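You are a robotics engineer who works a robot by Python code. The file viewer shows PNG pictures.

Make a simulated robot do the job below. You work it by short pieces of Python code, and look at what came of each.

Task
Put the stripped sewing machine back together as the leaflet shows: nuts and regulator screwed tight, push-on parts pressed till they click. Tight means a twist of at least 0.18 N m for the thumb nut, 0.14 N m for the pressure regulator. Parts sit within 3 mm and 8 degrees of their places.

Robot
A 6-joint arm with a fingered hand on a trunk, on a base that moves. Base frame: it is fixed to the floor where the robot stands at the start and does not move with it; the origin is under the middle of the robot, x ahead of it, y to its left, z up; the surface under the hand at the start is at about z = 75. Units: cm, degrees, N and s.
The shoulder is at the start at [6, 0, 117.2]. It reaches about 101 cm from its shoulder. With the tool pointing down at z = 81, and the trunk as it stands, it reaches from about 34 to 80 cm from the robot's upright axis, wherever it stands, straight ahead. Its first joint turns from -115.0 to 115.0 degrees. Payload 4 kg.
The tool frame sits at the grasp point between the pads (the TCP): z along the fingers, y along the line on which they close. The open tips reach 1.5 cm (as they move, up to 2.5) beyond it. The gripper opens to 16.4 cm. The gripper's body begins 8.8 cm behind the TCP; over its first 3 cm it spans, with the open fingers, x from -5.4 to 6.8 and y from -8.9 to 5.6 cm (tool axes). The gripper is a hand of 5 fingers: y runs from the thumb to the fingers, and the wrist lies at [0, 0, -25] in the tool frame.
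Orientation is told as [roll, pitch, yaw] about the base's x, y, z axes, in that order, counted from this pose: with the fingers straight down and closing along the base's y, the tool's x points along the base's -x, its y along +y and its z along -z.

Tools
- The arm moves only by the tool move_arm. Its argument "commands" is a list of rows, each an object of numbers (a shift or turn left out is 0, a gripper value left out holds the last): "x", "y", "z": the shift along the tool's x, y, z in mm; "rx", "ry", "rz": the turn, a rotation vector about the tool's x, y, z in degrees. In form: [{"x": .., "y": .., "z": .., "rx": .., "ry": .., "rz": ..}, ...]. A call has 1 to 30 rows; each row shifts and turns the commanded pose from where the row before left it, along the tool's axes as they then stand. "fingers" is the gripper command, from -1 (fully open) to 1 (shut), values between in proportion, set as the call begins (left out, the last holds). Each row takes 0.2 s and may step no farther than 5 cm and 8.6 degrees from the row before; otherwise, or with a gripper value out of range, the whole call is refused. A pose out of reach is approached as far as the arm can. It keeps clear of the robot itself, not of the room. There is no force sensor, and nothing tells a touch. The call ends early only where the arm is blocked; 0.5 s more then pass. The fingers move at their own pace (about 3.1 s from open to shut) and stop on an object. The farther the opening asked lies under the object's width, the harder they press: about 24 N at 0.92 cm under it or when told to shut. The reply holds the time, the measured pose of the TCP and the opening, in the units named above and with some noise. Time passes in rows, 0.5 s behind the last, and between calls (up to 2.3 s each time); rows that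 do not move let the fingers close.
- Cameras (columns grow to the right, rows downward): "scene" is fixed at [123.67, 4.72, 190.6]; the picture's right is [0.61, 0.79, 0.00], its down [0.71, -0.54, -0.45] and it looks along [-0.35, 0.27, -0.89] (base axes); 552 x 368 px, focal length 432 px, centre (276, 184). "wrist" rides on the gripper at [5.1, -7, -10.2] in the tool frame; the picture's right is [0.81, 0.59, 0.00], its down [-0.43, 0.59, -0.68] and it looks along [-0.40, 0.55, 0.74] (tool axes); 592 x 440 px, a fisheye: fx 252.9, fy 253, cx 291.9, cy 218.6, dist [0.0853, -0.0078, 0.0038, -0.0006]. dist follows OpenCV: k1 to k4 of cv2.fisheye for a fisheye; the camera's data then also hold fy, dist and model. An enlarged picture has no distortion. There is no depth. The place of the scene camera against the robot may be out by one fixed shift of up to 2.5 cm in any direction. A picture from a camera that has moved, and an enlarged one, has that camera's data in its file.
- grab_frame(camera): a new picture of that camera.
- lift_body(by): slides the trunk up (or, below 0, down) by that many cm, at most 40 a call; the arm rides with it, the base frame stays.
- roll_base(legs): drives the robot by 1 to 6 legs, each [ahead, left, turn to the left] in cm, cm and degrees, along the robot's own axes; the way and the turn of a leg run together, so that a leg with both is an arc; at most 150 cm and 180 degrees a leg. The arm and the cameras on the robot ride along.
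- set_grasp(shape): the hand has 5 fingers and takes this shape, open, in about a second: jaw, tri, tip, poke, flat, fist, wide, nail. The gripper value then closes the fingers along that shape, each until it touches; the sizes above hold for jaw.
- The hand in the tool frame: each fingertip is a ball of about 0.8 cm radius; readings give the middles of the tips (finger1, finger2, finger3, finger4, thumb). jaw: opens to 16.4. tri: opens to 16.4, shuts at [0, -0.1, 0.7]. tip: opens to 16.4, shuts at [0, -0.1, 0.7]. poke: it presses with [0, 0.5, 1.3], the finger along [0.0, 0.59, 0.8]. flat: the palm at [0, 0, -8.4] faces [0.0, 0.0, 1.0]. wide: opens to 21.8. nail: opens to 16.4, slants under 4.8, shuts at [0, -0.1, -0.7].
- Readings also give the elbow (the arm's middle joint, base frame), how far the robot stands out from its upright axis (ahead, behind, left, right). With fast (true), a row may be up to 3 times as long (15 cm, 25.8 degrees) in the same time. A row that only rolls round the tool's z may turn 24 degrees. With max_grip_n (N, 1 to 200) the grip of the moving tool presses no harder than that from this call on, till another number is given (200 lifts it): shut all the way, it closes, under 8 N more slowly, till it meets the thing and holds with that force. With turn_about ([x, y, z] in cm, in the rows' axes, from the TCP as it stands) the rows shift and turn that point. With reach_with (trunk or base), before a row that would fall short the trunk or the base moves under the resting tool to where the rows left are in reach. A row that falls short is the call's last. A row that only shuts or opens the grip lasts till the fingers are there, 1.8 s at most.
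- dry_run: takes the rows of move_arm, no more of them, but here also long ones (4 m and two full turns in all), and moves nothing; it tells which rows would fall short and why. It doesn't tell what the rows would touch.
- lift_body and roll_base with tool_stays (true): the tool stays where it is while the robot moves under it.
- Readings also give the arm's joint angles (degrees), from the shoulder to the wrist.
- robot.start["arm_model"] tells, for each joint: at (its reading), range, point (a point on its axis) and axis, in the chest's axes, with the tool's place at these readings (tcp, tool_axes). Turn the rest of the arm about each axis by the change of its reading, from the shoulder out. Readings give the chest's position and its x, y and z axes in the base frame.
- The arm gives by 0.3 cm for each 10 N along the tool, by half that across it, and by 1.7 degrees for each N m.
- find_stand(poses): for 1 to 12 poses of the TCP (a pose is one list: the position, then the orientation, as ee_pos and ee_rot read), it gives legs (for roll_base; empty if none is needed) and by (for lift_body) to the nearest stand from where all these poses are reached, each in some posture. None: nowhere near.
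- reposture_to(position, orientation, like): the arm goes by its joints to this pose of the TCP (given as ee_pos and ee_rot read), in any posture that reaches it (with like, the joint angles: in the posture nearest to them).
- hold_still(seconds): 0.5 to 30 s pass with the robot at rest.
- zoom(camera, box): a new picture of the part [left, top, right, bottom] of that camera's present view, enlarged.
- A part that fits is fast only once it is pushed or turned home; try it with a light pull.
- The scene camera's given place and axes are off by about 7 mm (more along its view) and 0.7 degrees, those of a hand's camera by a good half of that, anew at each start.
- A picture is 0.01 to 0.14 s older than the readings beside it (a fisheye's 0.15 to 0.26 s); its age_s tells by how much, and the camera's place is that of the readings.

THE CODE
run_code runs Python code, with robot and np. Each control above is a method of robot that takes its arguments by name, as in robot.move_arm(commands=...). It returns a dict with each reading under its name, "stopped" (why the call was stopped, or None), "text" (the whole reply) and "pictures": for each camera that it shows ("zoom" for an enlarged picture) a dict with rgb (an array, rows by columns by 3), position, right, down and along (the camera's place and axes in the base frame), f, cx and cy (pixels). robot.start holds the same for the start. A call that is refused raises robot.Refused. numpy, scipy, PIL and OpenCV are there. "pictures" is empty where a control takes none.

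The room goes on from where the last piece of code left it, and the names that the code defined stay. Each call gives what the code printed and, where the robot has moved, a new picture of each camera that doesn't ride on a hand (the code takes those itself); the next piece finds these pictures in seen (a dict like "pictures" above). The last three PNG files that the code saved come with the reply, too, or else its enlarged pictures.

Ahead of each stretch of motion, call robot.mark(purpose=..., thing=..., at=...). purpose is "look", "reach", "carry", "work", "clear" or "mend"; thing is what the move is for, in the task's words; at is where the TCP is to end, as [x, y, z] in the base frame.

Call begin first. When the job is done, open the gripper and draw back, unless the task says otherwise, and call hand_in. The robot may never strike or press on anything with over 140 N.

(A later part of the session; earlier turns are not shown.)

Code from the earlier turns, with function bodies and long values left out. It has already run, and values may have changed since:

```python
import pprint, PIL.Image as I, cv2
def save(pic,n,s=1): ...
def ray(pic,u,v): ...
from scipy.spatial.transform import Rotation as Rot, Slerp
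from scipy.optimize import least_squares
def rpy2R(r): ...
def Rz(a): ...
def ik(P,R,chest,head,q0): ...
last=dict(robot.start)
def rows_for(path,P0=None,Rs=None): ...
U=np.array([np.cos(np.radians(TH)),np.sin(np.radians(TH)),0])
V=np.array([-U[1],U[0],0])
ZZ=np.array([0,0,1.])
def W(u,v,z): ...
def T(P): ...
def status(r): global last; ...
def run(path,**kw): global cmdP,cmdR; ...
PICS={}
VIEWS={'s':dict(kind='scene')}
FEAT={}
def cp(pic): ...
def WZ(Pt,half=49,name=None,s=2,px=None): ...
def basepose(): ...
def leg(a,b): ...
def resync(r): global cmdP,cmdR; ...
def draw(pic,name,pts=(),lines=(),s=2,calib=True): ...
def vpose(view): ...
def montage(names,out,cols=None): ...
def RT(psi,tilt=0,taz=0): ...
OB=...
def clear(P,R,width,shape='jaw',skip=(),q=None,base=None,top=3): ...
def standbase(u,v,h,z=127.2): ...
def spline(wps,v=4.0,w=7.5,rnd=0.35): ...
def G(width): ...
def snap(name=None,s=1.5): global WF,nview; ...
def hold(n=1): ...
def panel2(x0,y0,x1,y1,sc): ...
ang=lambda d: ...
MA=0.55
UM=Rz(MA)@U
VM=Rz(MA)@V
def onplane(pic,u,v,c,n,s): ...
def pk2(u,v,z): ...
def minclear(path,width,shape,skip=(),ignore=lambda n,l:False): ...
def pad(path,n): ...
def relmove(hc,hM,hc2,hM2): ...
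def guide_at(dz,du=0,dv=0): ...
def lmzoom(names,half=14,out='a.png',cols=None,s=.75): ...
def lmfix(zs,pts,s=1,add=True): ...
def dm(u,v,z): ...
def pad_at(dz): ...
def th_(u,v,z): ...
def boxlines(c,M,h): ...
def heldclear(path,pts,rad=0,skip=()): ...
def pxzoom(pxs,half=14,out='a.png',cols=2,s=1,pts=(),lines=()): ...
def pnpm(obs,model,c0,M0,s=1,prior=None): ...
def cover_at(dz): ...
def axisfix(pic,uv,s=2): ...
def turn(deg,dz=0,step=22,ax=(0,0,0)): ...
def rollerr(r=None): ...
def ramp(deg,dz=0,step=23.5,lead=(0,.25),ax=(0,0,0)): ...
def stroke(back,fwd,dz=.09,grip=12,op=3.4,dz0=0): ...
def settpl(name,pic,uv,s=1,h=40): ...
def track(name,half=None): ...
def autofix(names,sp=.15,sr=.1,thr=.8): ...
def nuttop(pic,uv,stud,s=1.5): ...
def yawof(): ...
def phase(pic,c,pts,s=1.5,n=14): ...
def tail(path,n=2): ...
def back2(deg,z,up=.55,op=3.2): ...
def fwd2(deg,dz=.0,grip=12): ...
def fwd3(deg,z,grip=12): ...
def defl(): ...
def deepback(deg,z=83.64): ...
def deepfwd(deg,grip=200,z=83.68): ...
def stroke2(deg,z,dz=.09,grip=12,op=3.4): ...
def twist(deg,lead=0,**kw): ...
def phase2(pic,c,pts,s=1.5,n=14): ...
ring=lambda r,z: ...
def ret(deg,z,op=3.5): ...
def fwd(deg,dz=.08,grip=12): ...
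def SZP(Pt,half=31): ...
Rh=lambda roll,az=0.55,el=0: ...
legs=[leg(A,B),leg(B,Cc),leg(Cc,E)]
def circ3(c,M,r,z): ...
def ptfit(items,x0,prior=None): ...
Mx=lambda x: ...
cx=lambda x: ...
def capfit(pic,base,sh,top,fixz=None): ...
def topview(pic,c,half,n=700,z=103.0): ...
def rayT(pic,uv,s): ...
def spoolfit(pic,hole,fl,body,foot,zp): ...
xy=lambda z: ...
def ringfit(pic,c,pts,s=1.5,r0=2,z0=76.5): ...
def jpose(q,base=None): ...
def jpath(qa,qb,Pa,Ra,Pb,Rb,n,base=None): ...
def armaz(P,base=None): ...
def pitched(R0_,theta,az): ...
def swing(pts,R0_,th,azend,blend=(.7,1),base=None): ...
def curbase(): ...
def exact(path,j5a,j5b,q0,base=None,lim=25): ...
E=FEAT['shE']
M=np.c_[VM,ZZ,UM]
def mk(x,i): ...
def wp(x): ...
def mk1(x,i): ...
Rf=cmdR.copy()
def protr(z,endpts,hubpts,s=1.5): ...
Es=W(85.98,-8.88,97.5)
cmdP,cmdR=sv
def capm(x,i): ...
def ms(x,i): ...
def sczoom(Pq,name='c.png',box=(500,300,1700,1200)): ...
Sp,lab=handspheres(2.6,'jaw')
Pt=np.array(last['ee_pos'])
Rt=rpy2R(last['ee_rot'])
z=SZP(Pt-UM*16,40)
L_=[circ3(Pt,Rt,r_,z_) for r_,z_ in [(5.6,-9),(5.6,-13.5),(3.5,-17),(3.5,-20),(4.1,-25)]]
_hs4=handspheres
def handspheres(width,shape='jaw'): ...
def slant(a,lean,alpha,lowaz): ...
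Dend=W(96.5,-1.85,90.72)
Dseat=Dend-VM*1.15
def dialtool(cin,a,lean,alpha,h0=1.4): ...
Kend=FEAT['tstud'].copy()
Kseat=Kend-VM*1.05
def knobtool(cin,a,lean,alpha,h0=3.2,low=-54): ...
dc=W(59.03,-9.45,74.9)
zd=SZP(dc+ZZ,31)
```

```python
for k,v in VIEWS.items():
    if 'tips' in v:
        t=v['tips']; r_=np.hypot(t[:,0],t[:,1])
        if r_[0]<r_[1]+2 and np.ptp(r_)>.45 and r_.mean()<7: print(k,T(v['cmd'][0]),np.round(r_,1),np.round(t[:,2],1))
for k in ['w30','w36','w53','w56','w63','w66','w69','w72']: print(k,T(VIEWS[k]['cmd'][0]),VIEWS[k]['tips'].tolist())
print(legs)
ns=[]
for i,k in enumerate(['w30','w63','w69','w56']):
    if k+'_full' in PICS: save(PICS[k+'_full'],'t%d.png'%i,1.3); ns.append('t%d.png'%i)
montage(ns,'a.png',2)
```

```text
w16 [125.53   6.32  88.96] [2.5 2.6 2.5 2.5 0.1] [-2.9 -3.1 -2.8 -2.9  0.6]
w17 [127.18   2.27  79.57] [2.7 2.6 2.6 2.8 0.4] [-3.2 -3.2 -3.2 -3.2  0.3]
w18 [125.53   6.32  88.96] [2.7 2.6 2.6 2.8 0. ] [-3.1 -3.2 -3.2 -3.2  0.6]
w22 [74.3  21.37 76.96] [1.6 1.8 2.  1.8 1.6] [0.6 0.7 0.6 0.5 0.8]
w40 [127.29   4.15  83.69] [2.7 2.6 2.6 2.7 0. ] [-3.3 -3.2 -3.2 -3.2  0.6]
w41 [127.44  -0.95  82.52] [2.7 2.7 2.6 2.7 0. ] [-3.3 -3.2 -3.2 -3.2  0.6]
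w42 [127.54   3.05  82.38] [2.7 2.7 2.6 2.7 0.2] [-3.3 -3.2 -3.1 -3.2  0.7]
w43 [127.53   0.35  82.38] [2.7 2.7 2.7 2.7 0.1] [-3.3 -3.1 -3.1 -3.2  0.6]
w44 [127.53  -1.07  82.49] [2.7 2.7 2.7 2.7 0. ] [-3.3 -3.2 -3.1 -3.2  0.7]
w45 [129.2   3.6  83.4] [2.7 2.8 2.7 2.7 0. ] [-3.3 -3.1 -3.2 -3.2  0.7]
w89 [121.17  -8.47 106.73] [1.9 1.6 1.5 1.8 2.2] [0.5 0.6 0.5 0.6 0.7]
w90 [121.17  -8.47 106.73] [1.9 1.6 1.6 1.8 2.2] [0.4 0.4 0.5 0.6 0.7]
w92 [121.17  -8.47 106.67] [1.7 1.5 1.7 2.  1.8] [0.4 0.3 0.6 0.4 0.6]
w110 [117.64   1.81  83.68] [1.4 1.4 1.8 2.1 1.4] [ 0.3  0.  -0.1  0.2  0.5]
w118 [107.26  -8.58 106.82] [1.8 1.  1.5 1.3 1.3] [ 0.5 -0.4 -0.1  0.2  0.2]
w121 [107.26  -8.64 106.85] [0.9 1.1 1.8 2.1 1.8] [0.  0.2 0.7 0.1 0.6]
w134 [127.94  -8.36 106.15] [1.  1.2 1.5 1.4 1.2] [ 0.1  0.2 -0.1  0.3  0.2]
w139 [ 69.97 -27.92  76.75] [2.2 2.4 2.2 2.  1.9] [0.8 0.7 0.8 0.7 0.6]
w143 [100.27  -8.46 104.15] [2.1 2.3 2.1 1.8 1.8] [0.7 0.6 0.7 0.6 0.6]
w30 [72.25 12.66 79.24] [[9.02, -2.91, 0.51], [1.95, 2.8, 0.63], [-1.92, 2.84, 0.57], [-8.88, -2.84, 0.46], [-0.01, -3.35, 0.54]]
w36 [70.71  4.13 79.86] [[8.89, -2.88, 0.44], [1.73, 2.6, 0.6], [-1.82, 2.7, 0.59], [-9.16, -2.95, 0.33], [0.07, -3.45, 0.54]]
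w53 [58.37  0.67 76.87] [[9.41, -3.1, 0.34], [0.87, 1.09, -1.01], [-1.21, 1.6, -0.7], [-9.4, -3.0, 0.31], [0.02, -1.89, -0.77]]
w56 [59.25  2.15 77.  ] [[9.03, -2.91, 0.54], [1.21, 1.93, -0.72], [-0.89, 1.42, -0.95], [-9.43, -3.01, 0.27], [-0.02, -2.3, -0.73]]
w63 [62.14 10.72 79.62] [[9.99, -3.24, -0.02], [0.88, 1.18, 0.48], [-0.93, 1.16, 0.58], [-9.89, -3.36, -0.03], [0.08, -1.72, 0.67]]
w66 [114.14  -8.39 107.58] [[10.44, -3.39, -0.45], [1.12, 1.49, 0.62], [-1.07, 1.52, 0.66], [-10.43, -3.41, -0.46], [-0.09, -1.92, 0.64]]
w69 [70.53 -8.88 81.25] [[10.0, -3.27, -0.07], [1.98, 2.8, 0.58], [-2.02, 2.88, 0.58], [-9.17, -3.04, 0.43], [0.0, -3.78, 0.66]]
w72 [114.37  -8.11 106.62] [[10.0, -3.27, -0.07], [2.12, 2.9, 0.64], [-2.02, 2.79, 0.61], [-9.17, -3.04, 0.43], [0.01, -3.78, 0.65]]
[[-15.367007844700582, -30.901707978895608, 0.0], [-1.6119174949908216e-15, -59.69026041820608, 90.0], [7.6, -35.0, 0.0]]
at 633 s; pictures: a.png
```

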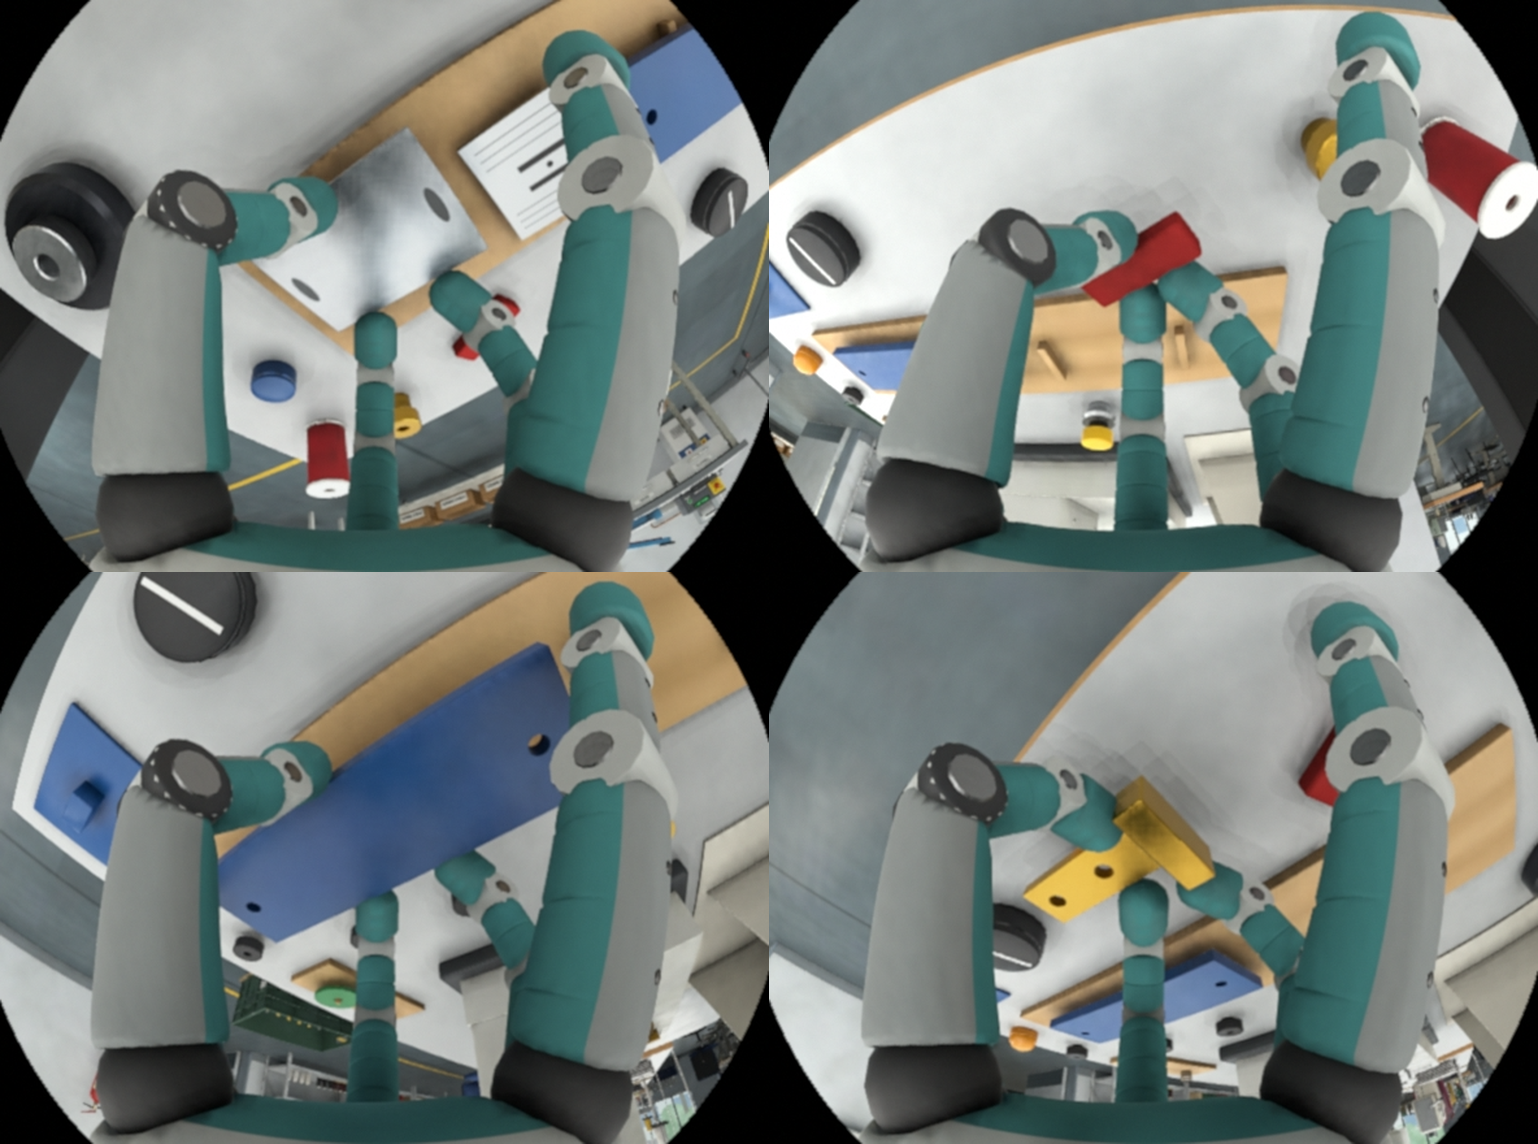

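```python
def azv(a): return np.cos(np.radians(a))*U+np.sin(np.radians(a))*V
print([T(onplane(zd,u_,v_,dc,ZZ,2.5)) for u_,v_ in [(607,230),(330,575),(55,918)]])
AL=36; SOFF=.55
def dialtool(cin,a,lean,alpha=AL,h0=1.4,s=SOFF):
    R=slant(a,lean,alpha,-18); return cin-a*h0-lean*s-R@np.array([.99*np.cos(np.radians(-18)),.99*np.sin(np.radians(-18)),.65]),R
dc2=W(58.0,-9.3,74.9); Lz=-9
Pp,Rp=dialtool(dc2,-ZZ,azv(Lz))
for sh in('tri','tri+'): print(sh,T(Pp),clear(Pp,Rp,5.2,sh,skip=('p_dial',),top=3))
b=curbase()
qp,e=ik(Pp,Rp,b[0],b[1],np.array([9,10,0,135,0,-20,-72.])); print(np.round(qp),e)
for d,du in ((0,0),(1.5,0),(4,-2),(7,-6)):
    P_,R_=dialtool(Dseat+VM*d+UM*du,-VM,UM); q,e=ik(P_,R_,b[0],b[1],np.array([-18,50,0,50,-80,-70,0.])); print(d,np.round(q),round(e,2),clear(P_,R_,5,'tri+',skip=('dshaft',),q=q,base=b,top=4))
```

```text
[array([53.85, -5.86, 74.9 ]), array([ 53.93, -14.85,  74.9 ]), array([ 54.02, -23.32,  74.9 ])]
tri [57.87 -9.28 77.41] [(0.4, 'table', 'nail'), (3.9, 'p_face', 'f5'), (5.4, 'p_rack', 'nail')]
tri+ [57.87 -9.28 77.41] [(0.4, 'table', 'nail'), (3.9, 'p_face', 'f5'), (5.4, 'p_rack', 'nail')]
[  9.  20.   0. 147.  -1. -21. -72.] 0.7901381629871725
0 [ -19.   71.    0.   57. -101.   76.  -33.] 0.0 [(0.4, 'pillar', 'nail'), (2.1, 'leaf', 'wrist'), (2.6, 'wheel', 'tip1'), (2.7, 'bed', 'f2')]
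1.5 [ -20.   72.    0.   55. -100.   77.  -34.] 0.0 [(1.0, 'pillar', 'tip1'), (1.2, 'leaf', 'wrist'), (2.7, 'bed', 'f2'), (3.2, 'wheel', 'tip1')]
4 [-22.  70.   0.  59. -99.  79. -32.] 0.0 [(1.5, 'leaf', 'palm'), (2.7, 'bed', 'f2'), (3.1, 'gusA2', 'f3'), (3.2, 'pillar', 'tip1')]
7 [-26.  65.   0.  69. -97.  81. -28.] 0.47 [(1.0, 'leaf', 'palm'), (3.9, 'gusA4', 'f4'), (4.3, 'bed', 'f2'), (4.6, 'gusA2', 'f3')]
at 633 s; pictures: none, as the robot has not moved
```

```python
print(basepose())
kc=W(80.45,3.27,74.9)
for st in [(10.3,10,0),(12,16,0),(14,20,0),(15,26,0)]:
    b=standbase(*st,104.35); print(st)
    q,e=ik(W(85,-8.65,97.7),Rf,b[0],b[1],np.array([20,30,0,120,20,-60,60.])); print('  cap',np.round(q),round(e,2))
    for Lz in (-9,-25):
        Pp,Rp=dialtool(dc2,-ZZ,azv(Lz)); q,e=ik(Pp,Rp,b[0],b[1],np.array([30,10,0,135,60,-30,-100.])); print('  pick',Lz,np.round(q),round(e,2))
    for d,du in ((0,0),(7,-6)):
        P_,R_=dialtool(Dseat+VM*d+UM*du,-VM,UM); q,e=ik(P_,R_,b[0],b[1],np.array([0,50,0,50,70,-70,150.])); q2,e2=ik(P_,R_,b[0],b[1],np.array([0,50,0,50,-110,70,-30.])); print('  place',np.round(q),round(e,2),np.round(q2),round(e2,2))
```

```text
[10.27 -2.12 -0.3 ]
(10.3, 10, 0)
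  cap [ 23.  36.   0. 114. -27. -62.  80.] 0.0
  pick -9 [ 32.  23.   0. 142. -37. -22. -56.] 0.0
  pick -25 [ 24.  22.   0. 143.   1. -21. -73.] 0.0
  place [ -8.  66.   0.  67.  70. -70. 154.] 0.0 [  -8.   66.    0.   67. -110.   70.  -26.] 0.0
  place [-16.  59.   0.  80.  74. -77. 159.] 0.0 [ -16.   60.    0.   80. -106.   77.  -21.] 0.0
(12, 16, 0)
  cap [ 30.  37.   0. 111. -35. -63.  84.] 0.0
  pick -9 [ 42.  24.   0. 138. -55. -23. -47.] 0.0
  pick -25 [ 35.  23.   0. 140. -18. -20. -64.] 0.0
  place [ -3.  62.   0.  74.  65. -68. 160.] 0.0 [  -3.   62.    0.   74. -115.   68.  -20.] 0.0
  place [-11.  56.   0.  88.  69. -75. 164.] 0.0 [ -11.   56.    0.   88. -111.   75.  -16.] 0.0
(14, 20, 0)
  cap [ 36.  38.   0. 110. -41. -65.  87.] 0.0
  pick -9 [ 49.  25.   0. 135. -67. -24. -41.] 0.0
  pick -25 [ 43.  24.   0. 139. -31. -20. -57.] 0.0
  place [  0.  60.   0.  80.  60. -67. 164.] 0.0 [   0.   60.    0.   80. -120.   67.  -16.] 0.0
  place [ -7.  53.   0.  94.  64. -74. 168.] 0.0 [  -7.   53.    0.   94. -116.   74.  -12.] 0.0
(15, 26, 0)
  cap [ 42.  41.   0. 104. -48. -65.  92.] 0.0
  pick -9 [ 56.  29.   0. 128. -82. -25. -31.] 0.0
  pick -25 [ 51.  27.   0. 132. -50. -19. -45.] 0.0
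  place [  6.  59.   0.  82.  55. -65. 167.] 0.0 [   6.   59.    0.   82. -125.   65.  -13.] 0.0
  place [ -1.  52.   0.  97.  58. -72. 172.] 0.0 [  -1.   52.    0.   97. -122.   72.   -8.] 0.0
at 633 s; pictures: none, as the robot has not moved
```

```python
robot.mark(purpose='clear',thing='blue cap',at=[float(x) for x in cmdP])
r=robot.set_grasp(shape='tri'); status(r)
print(clear(cmdP,cmdR,16.4,'tri',top=4))
snap('a.png')
zf=WZ(Es+UM*.5,half=60); save(zf,'b.png',1.5)
zsc10=sczoom(E-UM*2)
```

```text
t 633.8 stop None T [84.87 -8.74 97.5 ] err(uvz) [ 0.02 -0.09 -0.22] rot [89.1, 66.7, -68.7] rerr [ 0.01  0.39 -0.02] w 15.65 q [8.6, 32.5, 0.0, 120.5, -10.6, -63.0, 71.5]
[(4.9, 'wheel', 'tip3'), (5.5, 'pillar', 'tip2'), (6.0, 'hub', 'f3'), (6.1, 'wcap', 'f3')]
at 634 s; pictures: scene, a.png, b.png, c.png
```

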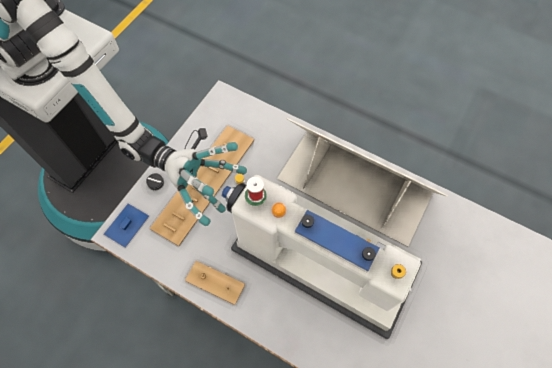

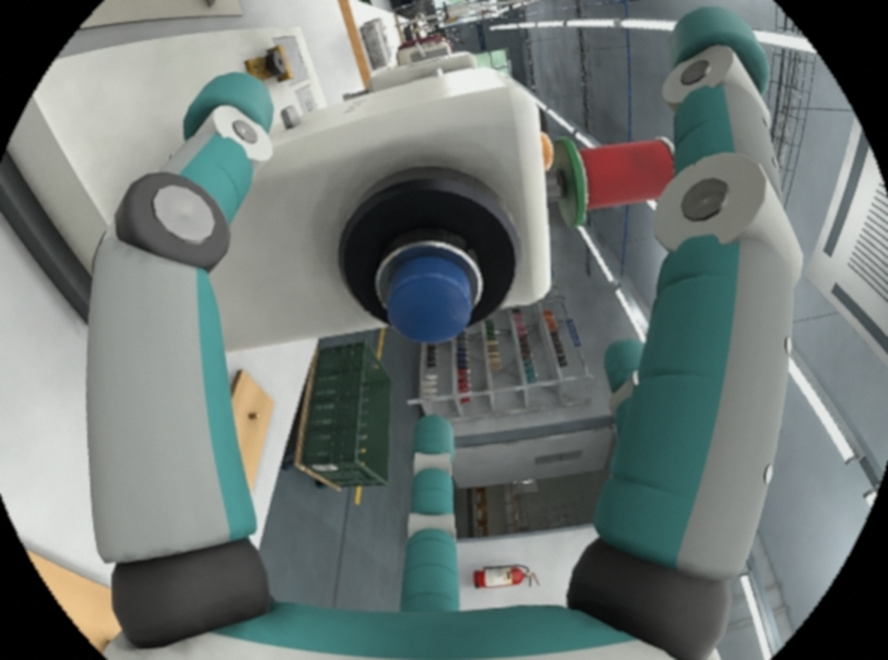

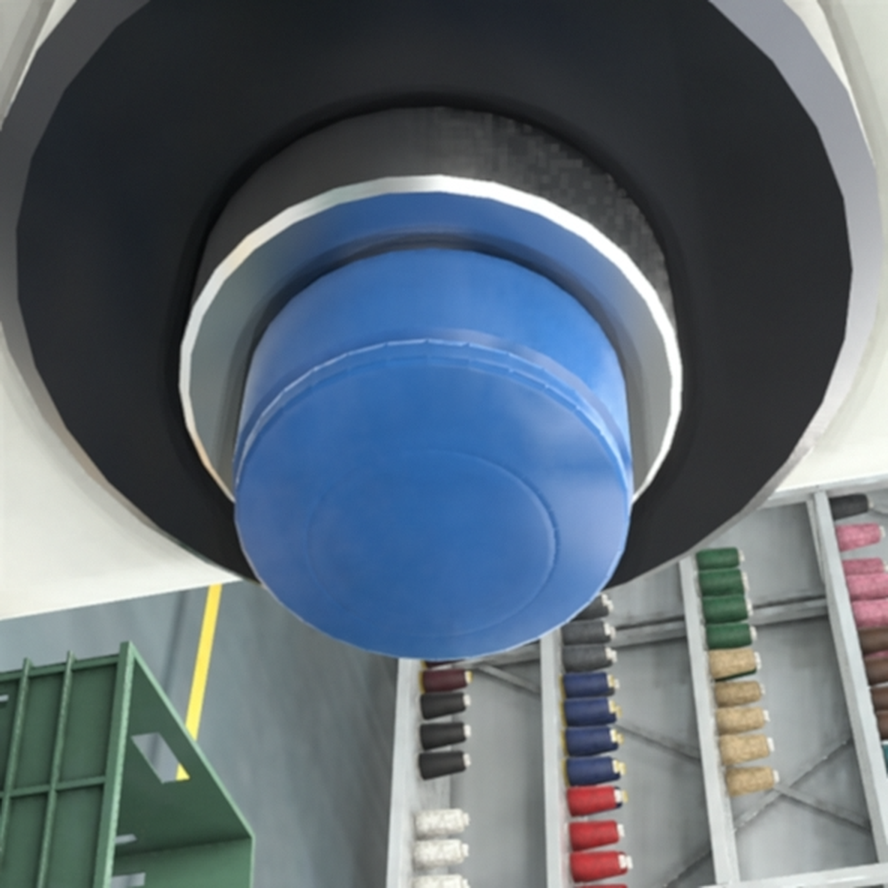

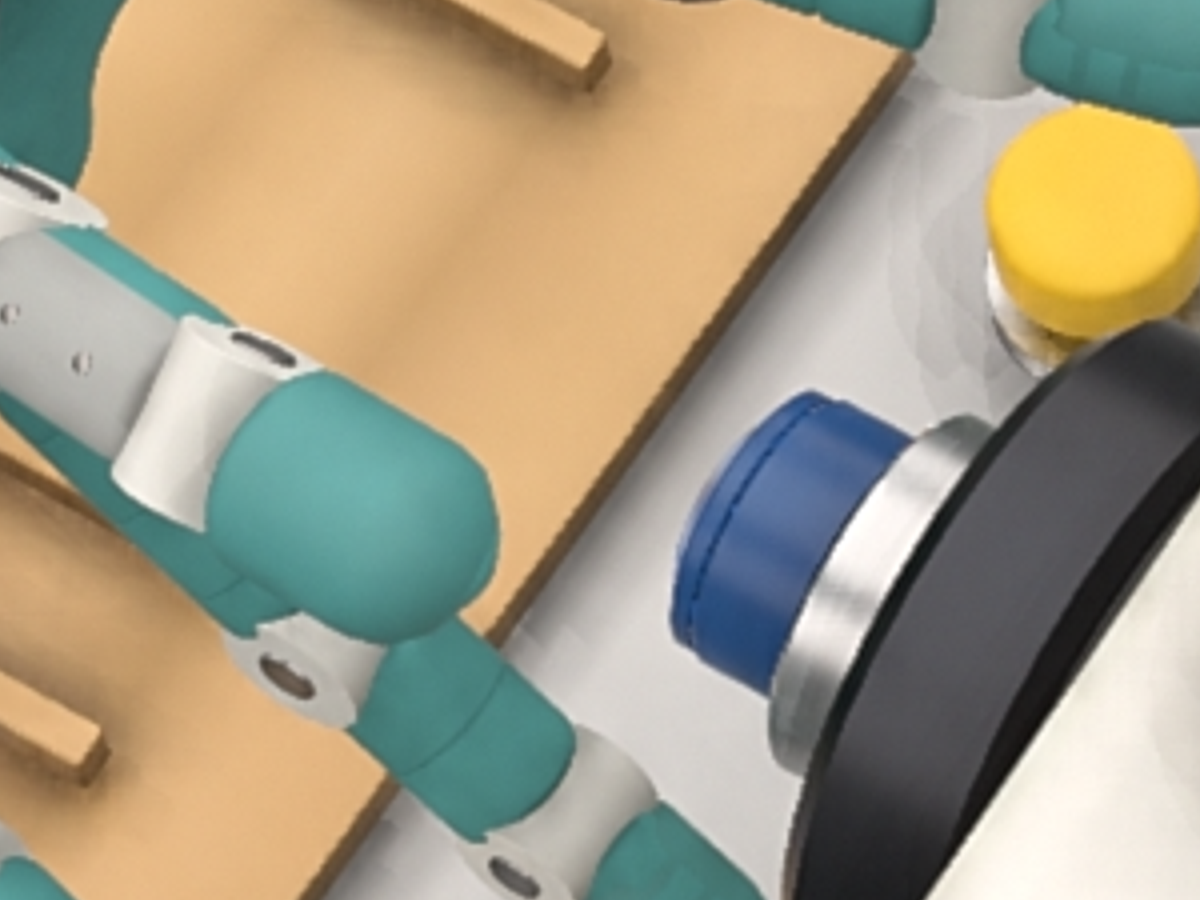

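```python
zq=WZ(Dend-VM*.4,half=14); PICS['dsh_d']=zq
def sqshaft(c,hw=.625,hw2=.475,L=1.15,ch=.15):
    sq=lambda h,d: np.array([c-VM*d+UM*h*a+ZZ*h*b for a,b in((1,1),(-1,1),(-1,-1),(1,-1),(1,1))])
    A,B,C=sq(hw2,0),sq(hw,ch),sq(hw,L)
    return [A,B,C]+[np.array([A[i],B[i],C[i]]) for i in range(4)]
draw(zq,'t0.png',lines=sqshaft(Dend),s=1.2); save(zq,'t1.png',1.2)
draw(PICS['dsh_a'],'t2.png',lines=sqshaft(Dend),s=1.2); draw(PICS['dsh_c'],'t3.png',lines=sqshaft(Dend),s=1.2)
montage(['t0.png','t1.png','t2.png','t3.png'],'a.png',2)
```

```text
at 634 s; pictures: a.png
```

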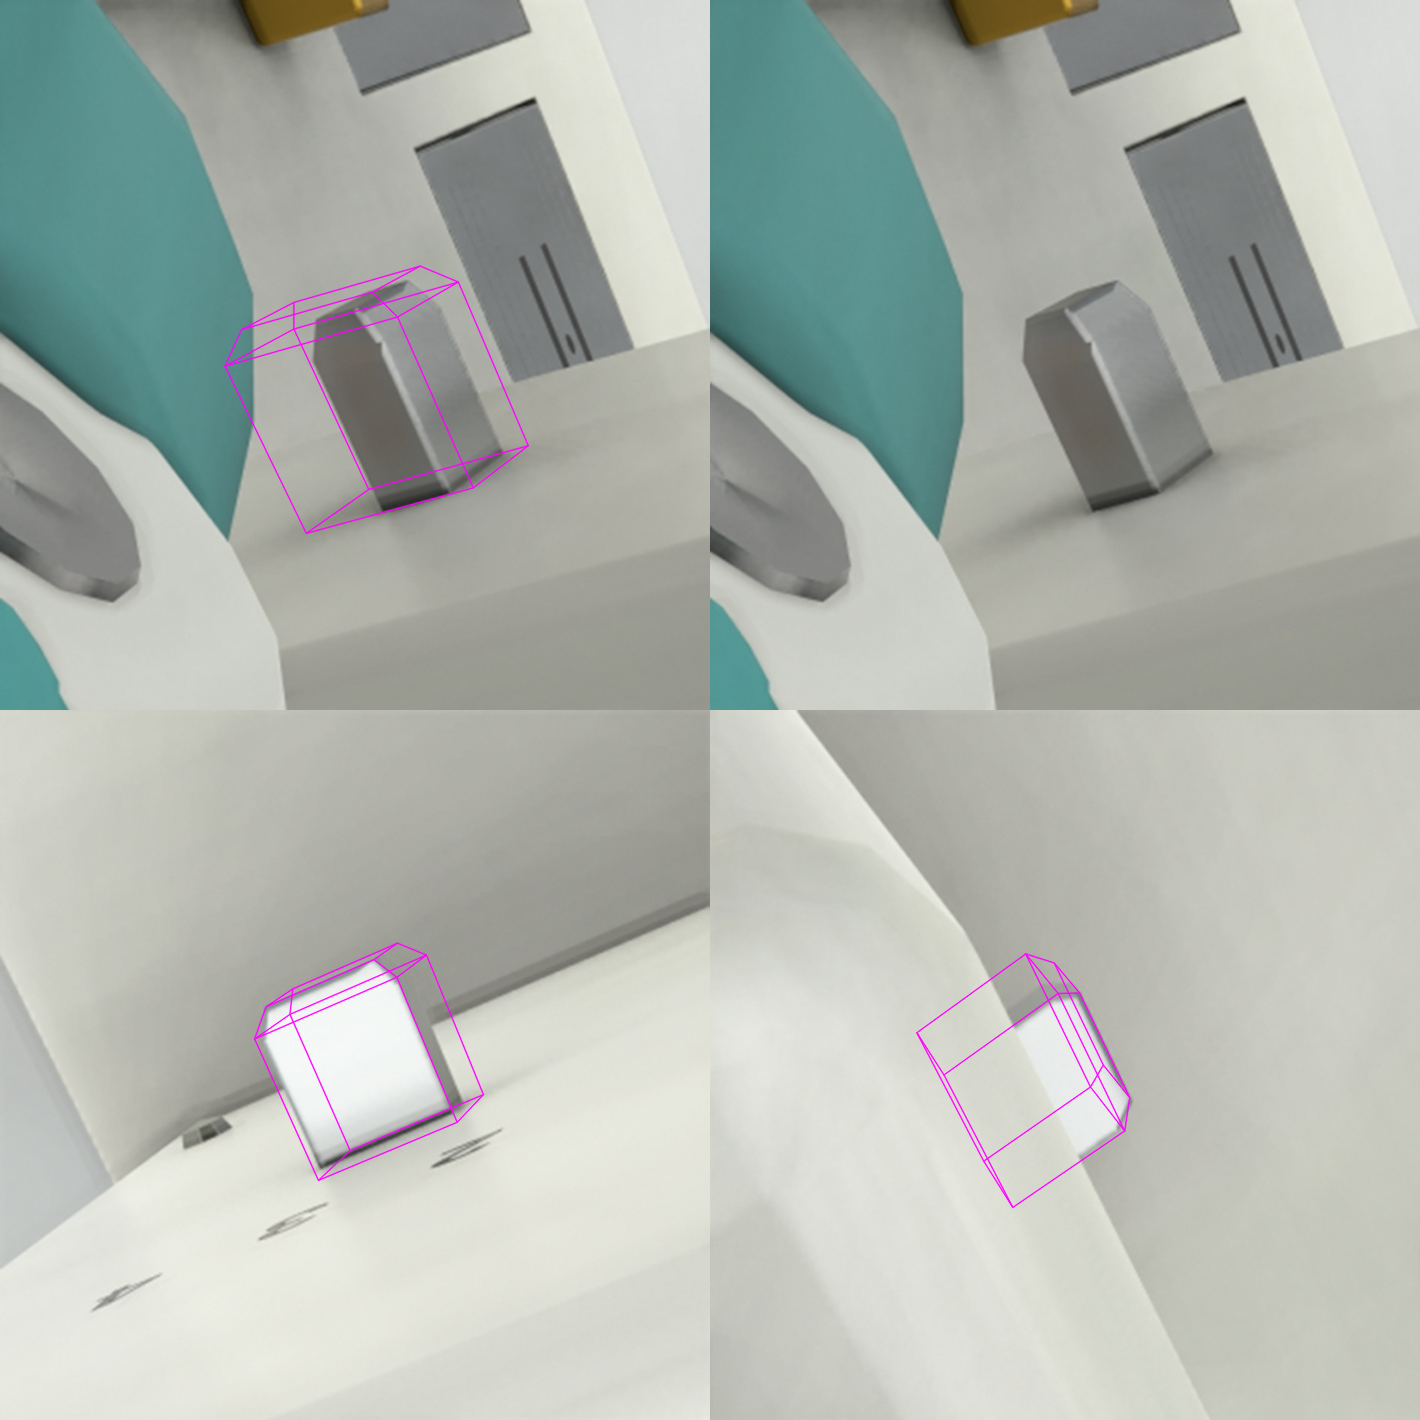

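```python
def keypt(c,g,su,sz,lev):
    hu,hz,ch,cl,L=g
    if lev==0: return c+UM*su*(hu-ch)+ZZ*sz*(hz-ch)
    return c-VM*(cl if lev==1 else L)+UM*su*hu+ZZ*sz*hz
def keylines(c,g):
    cs=((1,1),(-1,1),(-1,-1),(1,-1),(1,1)); A,B,C=[np.array([keypt(c,g,a,b,l) for a,b in cs]) for l in range(3)]
    return [A,B,C]+[np.array([A[i],B[i],C[i]]) for i in range(4)]
kobs=[(zq,1.2,{(-1,1,1):(380,343),(-1,1,2):(446,492),(-1,-1,1):(313,359),(-1,-1,2):(383,511),(-1,1,0):(357,309),(-1,-1,0):(316,319),(1,1,0):(407,281),(1,1,1):(440,308),(1,1,2):(503,453)}),
 (PICS['dsh_a'],1.2,{(1,1,0):(374,251),(-1,1,0):(266,298),(1,1,1):(398,268),(-1,1,1):(263,330),(1,1,2):(453,402),(-1,1,2):(322,456)}),
 (PICS['dsh_c'],1.2,{(-1,1,0):(365,285),(1,1,0):(419,388),(1,1,1):(413,418)})]
def kf(x,obs=kobs):
    r=[]
    for p,s,o in obs:
        for k,uv in o.items():
            oo,d=ray(cp(p),uv[0]/s,uv[1]/s); r.append(np.cross(keypt(x[:3],x[3:],*k)-oo,d))
    return np.concatenate(r)
s_=least_squares(kf,np.r_[Dend,.58,.3,.1,.2,1.1],loss='soft_l1',f_scale=.05); print(T(s_.x[:3]),s_.x[3:],np.round(np.linalg.norm(kf(s_.x).reshape(-1,3),axis=1),2))
Dend=s_.x[:3]; KG=s_.x[3:]; Dseat=Dend-VM*KG[4]
draw(zq,'t0.png',lines=keylines(Dend,KG),s=1.2); draw(PICS['dsh_a'],'t2.png',lines=keylines(Dend,KG),s=1.2); draw(PICS['dsh_c'],'t3.png',lines=keylines(Dend,KG),s=1.2)
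a=np.asarray(panel2(1260,430,1600,770,3)).astype(np.uint8); I.fromarray(a).resize((710,710)).save('t1.png')
montage(['t0.png','t1.png','t2.png','t3.png'],'a.png',2)
```

```text
[96.49 -1.88 90.92] [0.6  0.25 0.1  0.18 1.09] [0.05 0.02 0.03 0.02 0.03 0.02 0.03 0.05 0.03 0.05 0.02 0.05 0.03 0.03 0.04 0.06 0.05 0.1 ]
at 634 s; pictures: a.png
```

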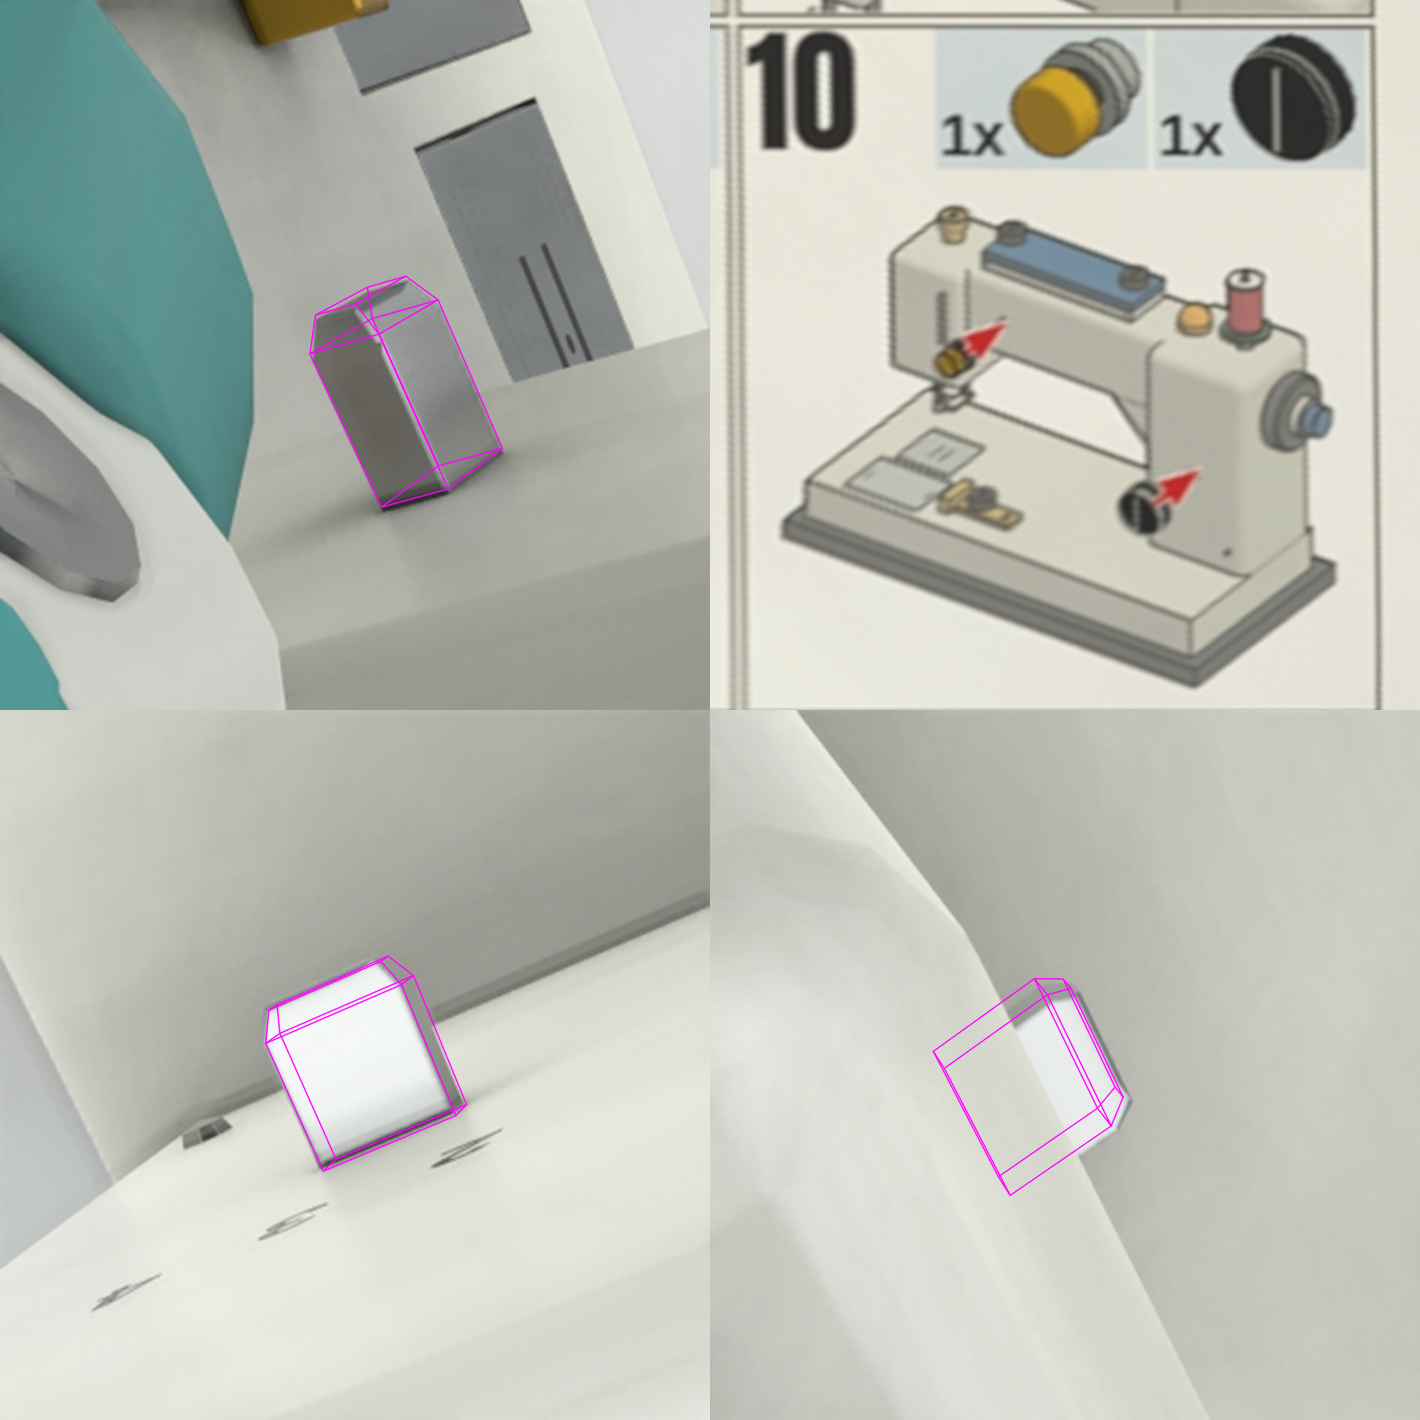

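```python
OB['dshaft']=('box',Dend-VM*.55,np.c_[UM,VM,ZZ],np.array([.6,.55,.25]),0)
robot.mark(purpose='reach',thing='dial',at=[float(x) for x in dc+ZZ*2.2])
r=robot.roll_base(legs=[leg(basepose(),(9.5,13,-.3))],tool_stays=True); resync(r); status(r); print(basepose())
b=curbase()
Lz=round(armaz(dc2)); print('arm az',armaz(dc2),armaz(cmdP))
line0=ang(FEAT['dl2']-FEAT['dl1']); dtw=Lz+90-line0; print(line0,dtw)
R1=slant(-ZZ,azv(Lz),0,-18); R0g=Rz(-dtw)@R1
psi0=Lz+180-108-dtw; print(psi0,np.degrees(Rot.from_matrix(RT(psi0).T@R0g).magnitude()))
pts=[cmdP-UM*4,W(76,-9,96.5),W(70,-9.3,94),W(64,-9.4,89.5),W(60,-9.45,84.5),dc+ZZ*5.5]
ths=[87,74,55,32,10,0]; pss=[-66,-58,-45,-28,-12,psi0]; fa=[0,.45,.9,1,1,1]
wps=[(P_,pitched(RT(p_),t_,MA+(armaz(P_)-MA)*f_)) for P_,t_,p_,f_ in zip(pts,ths,pss,fa)]
p5=tail(spline(wps,v=4,w=7.5)); p5,qs=exact(p5,0,0,np.array(last['joint angles']))
print(len(p5)); print(np.round(qs))
print(minclear(p5,np.clip(np.linspace(16,-4,len(p5)),6.5,16),'tri'))
print(robot.dry_run(commands=rows_for(p5))['text'][:300]); print(max(np.linalg.norm([r_['rx'],r_['ry'],r_['rz']]) for r_ in rows_for(p5)))
```

```text
t 637.5 stop None T [84.89 -8.81 97.61] err(uvz) [0. 0. 0.] rot [89.1, 66.7, -68.7] rerr [0. 0. 0.] w 16.38 q [26.0, 37.7, 0.0, 110.1, -30.9, -61.3, 82.6]
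[ 9.35 12.87 -0.2 ]
arm az -27.139755576680603 -17.085317417514247
13.500736194299993 49.49926380570001
-4.499263805700011 4.045497699463811e-15
20
[[ 27.  35.   0. 114. -32. -61.  82.]
 [ 28.  30.   0. 119. -32. -58.  79.]
 [ 27.  26.   0. 123. -30. -52.  73.]
 [ 26.  23.   0. 126. -27. -46.  66.]
 [ 26.  20.   0. 128. -25. -40.  60.]
 [ 25.  17.   0. 129. -23. -33.  54.]
 [ 24.  14.   0. 130. -19. -26.  47.]
 [ 22.  12.   0. 131.   0. -18.  25.]
 [ 22.  11.   0. 131.   0. -12.  20.]
 [ 23.  10.   0. 130.   0.  -5.  15.]
 [ 23.  10.   0. 129.   0.   2.  10.]
 [ 24.  11.   0. 128.   0.   9.   4.]
 [ 25.  12.   0. 126.   0.  15.  -1.]
 [ 25.  15.   0. 123.   0.  22.  -5.]
 [ 26.  17.   0. 121.   1.  28. -12.]
 [ 26.  20.   0. 118.   0.  33. -15.]
 [ 27.  25.   0. 114.   0.  38. -20.]
 [ 27.  28.   0. 112.  -0.  40. -22.]
 [ 27.  28.   0. 112.  -0.  40. -22.]
 [ 27.  28.   0. 112.  -0.  40. -22.]]
(2.3, 'p_dial', 'nail')
every row is in reach
fingertips at the last pose, as now bent (base frame): [[51.5, 22.8, 81.4], [63.6, 20.3, 79.6], [66.9, 10.2, 79.7], [58.2, 1.2, 81.4], [49.7, 10.4, 79.6]]
9.155601372665778
at 638 s; pictures: scene
```

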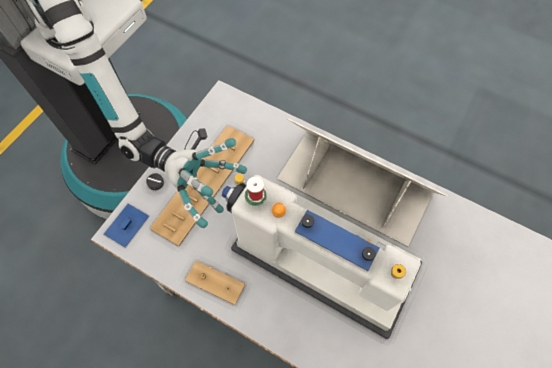

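```python
fa=[.2,.85,1.05,1,1,1]
wps=[(P_,pitched(RT(p_),t_,MA+(armaz(P_)-MA)*f_)) for P_,t_,p_,f_ in zip(pts,ths,pss,fa)]
p5=tail(spline(wps,v=4,w=7.6)); p5,qs=exact(p5,0,0,np.array(last['joint angles']))
print(len(p5),np.round(qs[:,4]))
mx=max(np.linalg.norm([r_['rx'],r_['ry'],r_['rz']]) for r_ in rows_for(p5)); print(mx)
print(minclear(p5,np.clip(np.linspace(16,-4,len(p5)),6.5,16),'tri'))
d=robot.dry_run(commands=rows_for(p5))['text']; assert d.startswith('every row') and mx<8.6
r=run(p5,fingers=G(6.6),max_grip_n=6)
snap('a.png')
zd1=WZ(dc+ZZ*1.5,half=65); draw(zd1,'b.png',lines=[circ3(dc,np.eye(3),2.4,0),circ3(dc,np.eye(3),2.4,1.8)],pts=['dl1','dl2'],s=1.5)
```

```text
20 [-29. -25. -21. -15.  -9.  -6.  -4.   0.   0.   0.   0.   0.   0.   0.   1.   0.   0.  -0.  -0.  -0.]
7.5141420262698135
(2.3, 'p_dial', 'nail')
t 642.6 stop None T [59.07 -9.3  80.29] err(uvz) [ 0.04  0.15 -0.11] rot [0.0, -0.1, -72.7] rerr [-0.1  -0.03  0.2 ] w 6.46 q [26.7, 27.7, 0.0, 112.1, -0.2, 40.2, -22.4]
at 643 s; pictures: scene, a.png, b.png
```

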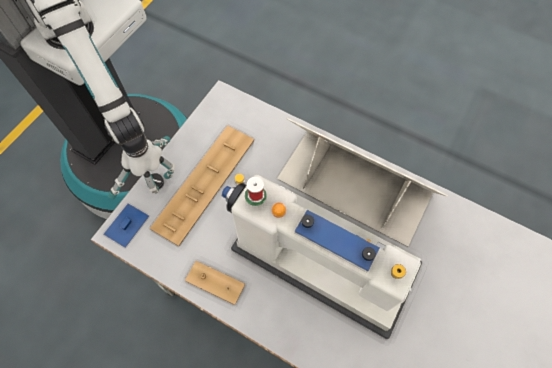

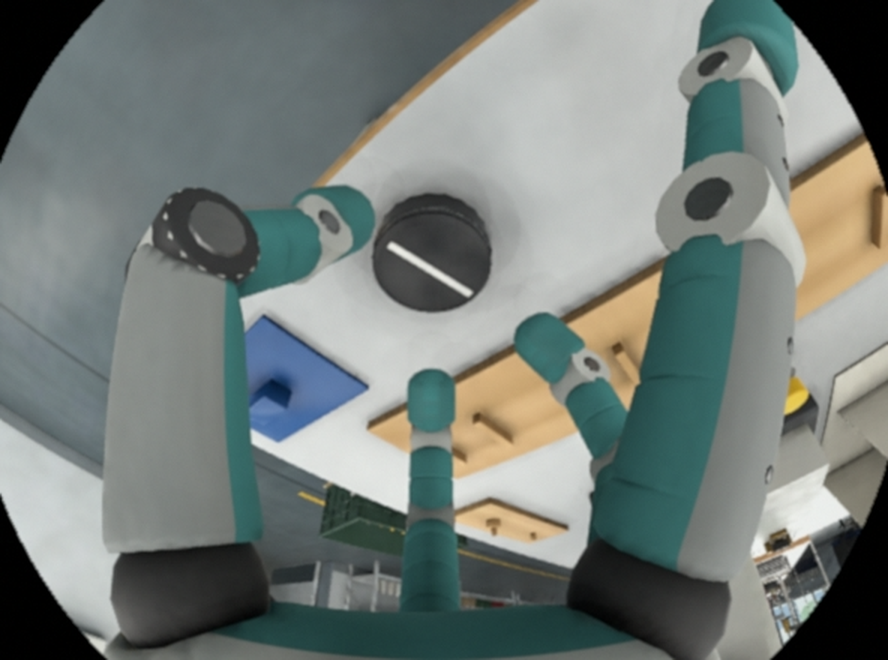

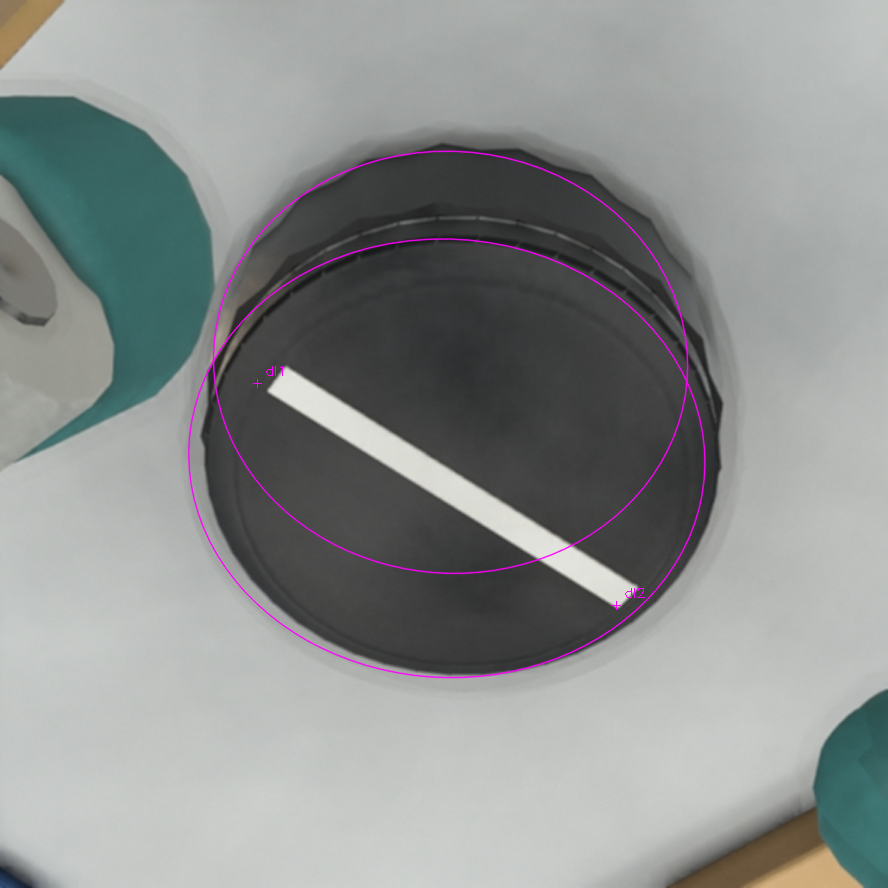

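```python
zd1b=WZ(dc+ZZ*1.5,half=55); 
im=np.clip(zd1b['rgb'].astype(float)*2.2,0,255).astype(np.uint8); I.fromarray(im).resize((1184,1184),I.LANCZOS).save('b.png')
```

```text
at 643 s; pictures: b.png
```

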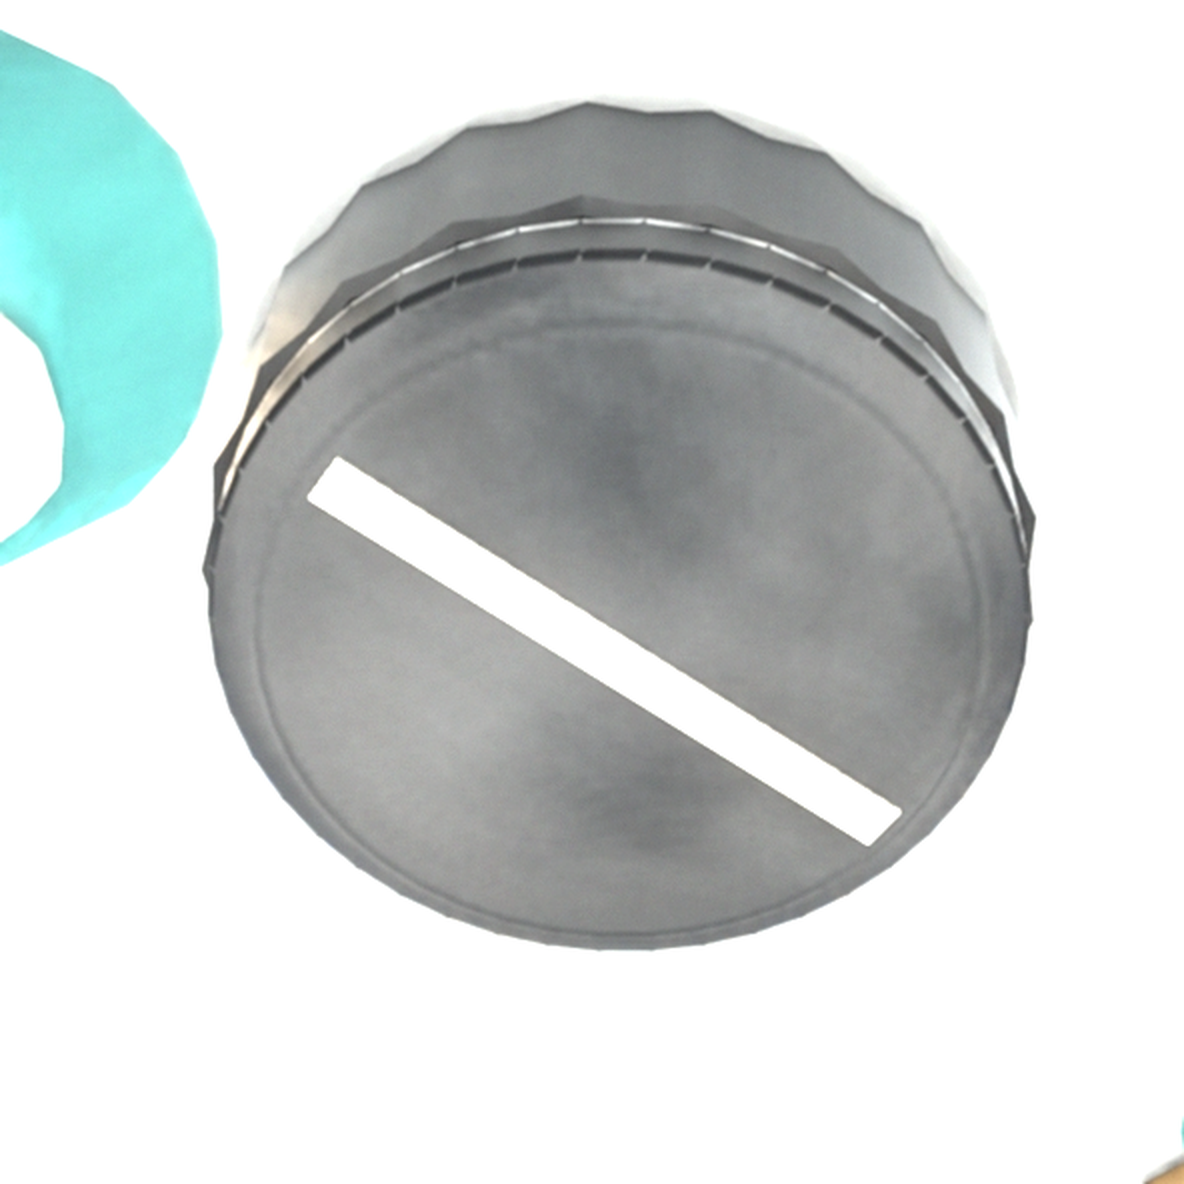

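```python
def cf(x,R_,z_): return circ3(np.array([x[0],x[1],74.9]),np.eye(3),R_,z_)
xd=ptfit([(zd1b,2,[(588,102),(712,110),(825,151),(917,221),(467,127),(362,185),(286,268)],lambda x:cf(x,x[2],0)),
 (zd1b,2,[(582,196),(716,205),(838,247),(936,321),(1003,414),(1035,518),(453,222),(340,283),(259,368),(214,467),(203,572),(1031,620)],lambda x:cf(x,x[2],x[3])),
 (zd1b,2,[(580,259),(645,258),(710,265),(772,283),(830,308),(883,340),(516,268),(400,312),(305,383),(626,950),(447,917),(800,915),(948,812),(290,805)],lambda x:cf(x,x[4],x[5])),
 (zd1b,2,[(256,620),(300,460),(440,355),(620,322),(800,362),(935,470),(981,640),(900,830),(620,934),(340,820)],lambda x:cf(x,x[6],x[7]))],[dc[0],dc[1],2.47,1.4,2.35,1.8,2.05,2.05])
dcm=np.array([xd[0],xd[1],74.9]); print(T(dcm),xd[2:])
for zl in (xd[7],xd[7]+.05,xd[7]+.1):
    cs=np.array([onplane(zd1b,u_,v_,dcm+ZZ*zl,ZZ,2) for u_,v_ in [(338,457),(307,497),(902,811),(869,847)]])
    print(zl,T(cs.mean(0)-dcm),np.linalg.norm(cs[2]+cs[3]-cs[0]-cs[1])/4,np.linalg.norm(cs[0]-cs[1])/2,ang(cs[2]+cs[3]-cs[0]-cs[1]))
Pt,Rt=vpose(WF['view']); print(T(Pt),T(cmdP))
```

```text
rms px 1.79 sd [0.   0.   0.   0.01 0.   0.01 0.   0.01]
[59.13 -9.35 74.9 ] [2.5  1.24 2.38 1.75 2.12 1.91]
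1.9127515284820513 [ 0.04 -0.03  1.91] 2.030848273544968 0.15748291017509294 12.861641502917136
1.9627515284820514 [ 0.01 -0.01  1.96] 2.022844033652477 0.15686221831522815 12.861641502917124
2.012751528482051 [-0.01  0.01  2.01] 2.014839793759982 0.1562415264553626 12.86164150291714
[59.05 -9.3  80.24] [59.03 -9.45 80.4 ]
at 643 s; pictures: none, as the robot has not moved
```

```python
line0=12.9; dtw=Lz+90-line0
Pg=cmdP+(dcm-Pt)*np.array([1,1,0]); Pg[2]=77.12
Rg=R0g.copy()
print(clear(Pg-ZZ*.15,Rg,4.9,'tri+',skip=('p_dial',),top=3))
r=run(tail(spline([(Pg,Rg)],v=1.4),1))
r=run(hold(1),fingers=G(4.3),max_grip_n=6); defl()
snap('a.png')
```

```text
[(-0.1, 'p_face', 'f4'), (0.3, 'table', 'nail'), (3.0, 'p_rack', 'f2')]
t 643.9 stop None T [59.14 -9.39 77.03] err(uvz) [ 0.03  0.11 -0.09] rot [0.0, -0.1, -72.7] rerr [-0.1  -0.03  0.2 ] w 6.46 q [26.7, 31.7, 0.0, 111.8, -0.2, 36.5, -22.4]
t 645.2 stop None T [59.14 -9.39 77.03] err(uvz) [ 0.03  0.11 -0.09] rot [0.0, -0.1, -72.7] rerr [-0.1  -0.03  0.2 ] w 4.43 q [26.7, 31.7, 0.0, 111.8, -0.2, 36.5, -22.4]
defl [ 0.1 -0.4  1.3 -0.8  0.6] r [10.74  3.03  3.17 10.88  2.98] z [-0.19  0.71  0.71 -0.33  0.72] roll -0.2
at 645 s; pictures: scene, a.png
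```

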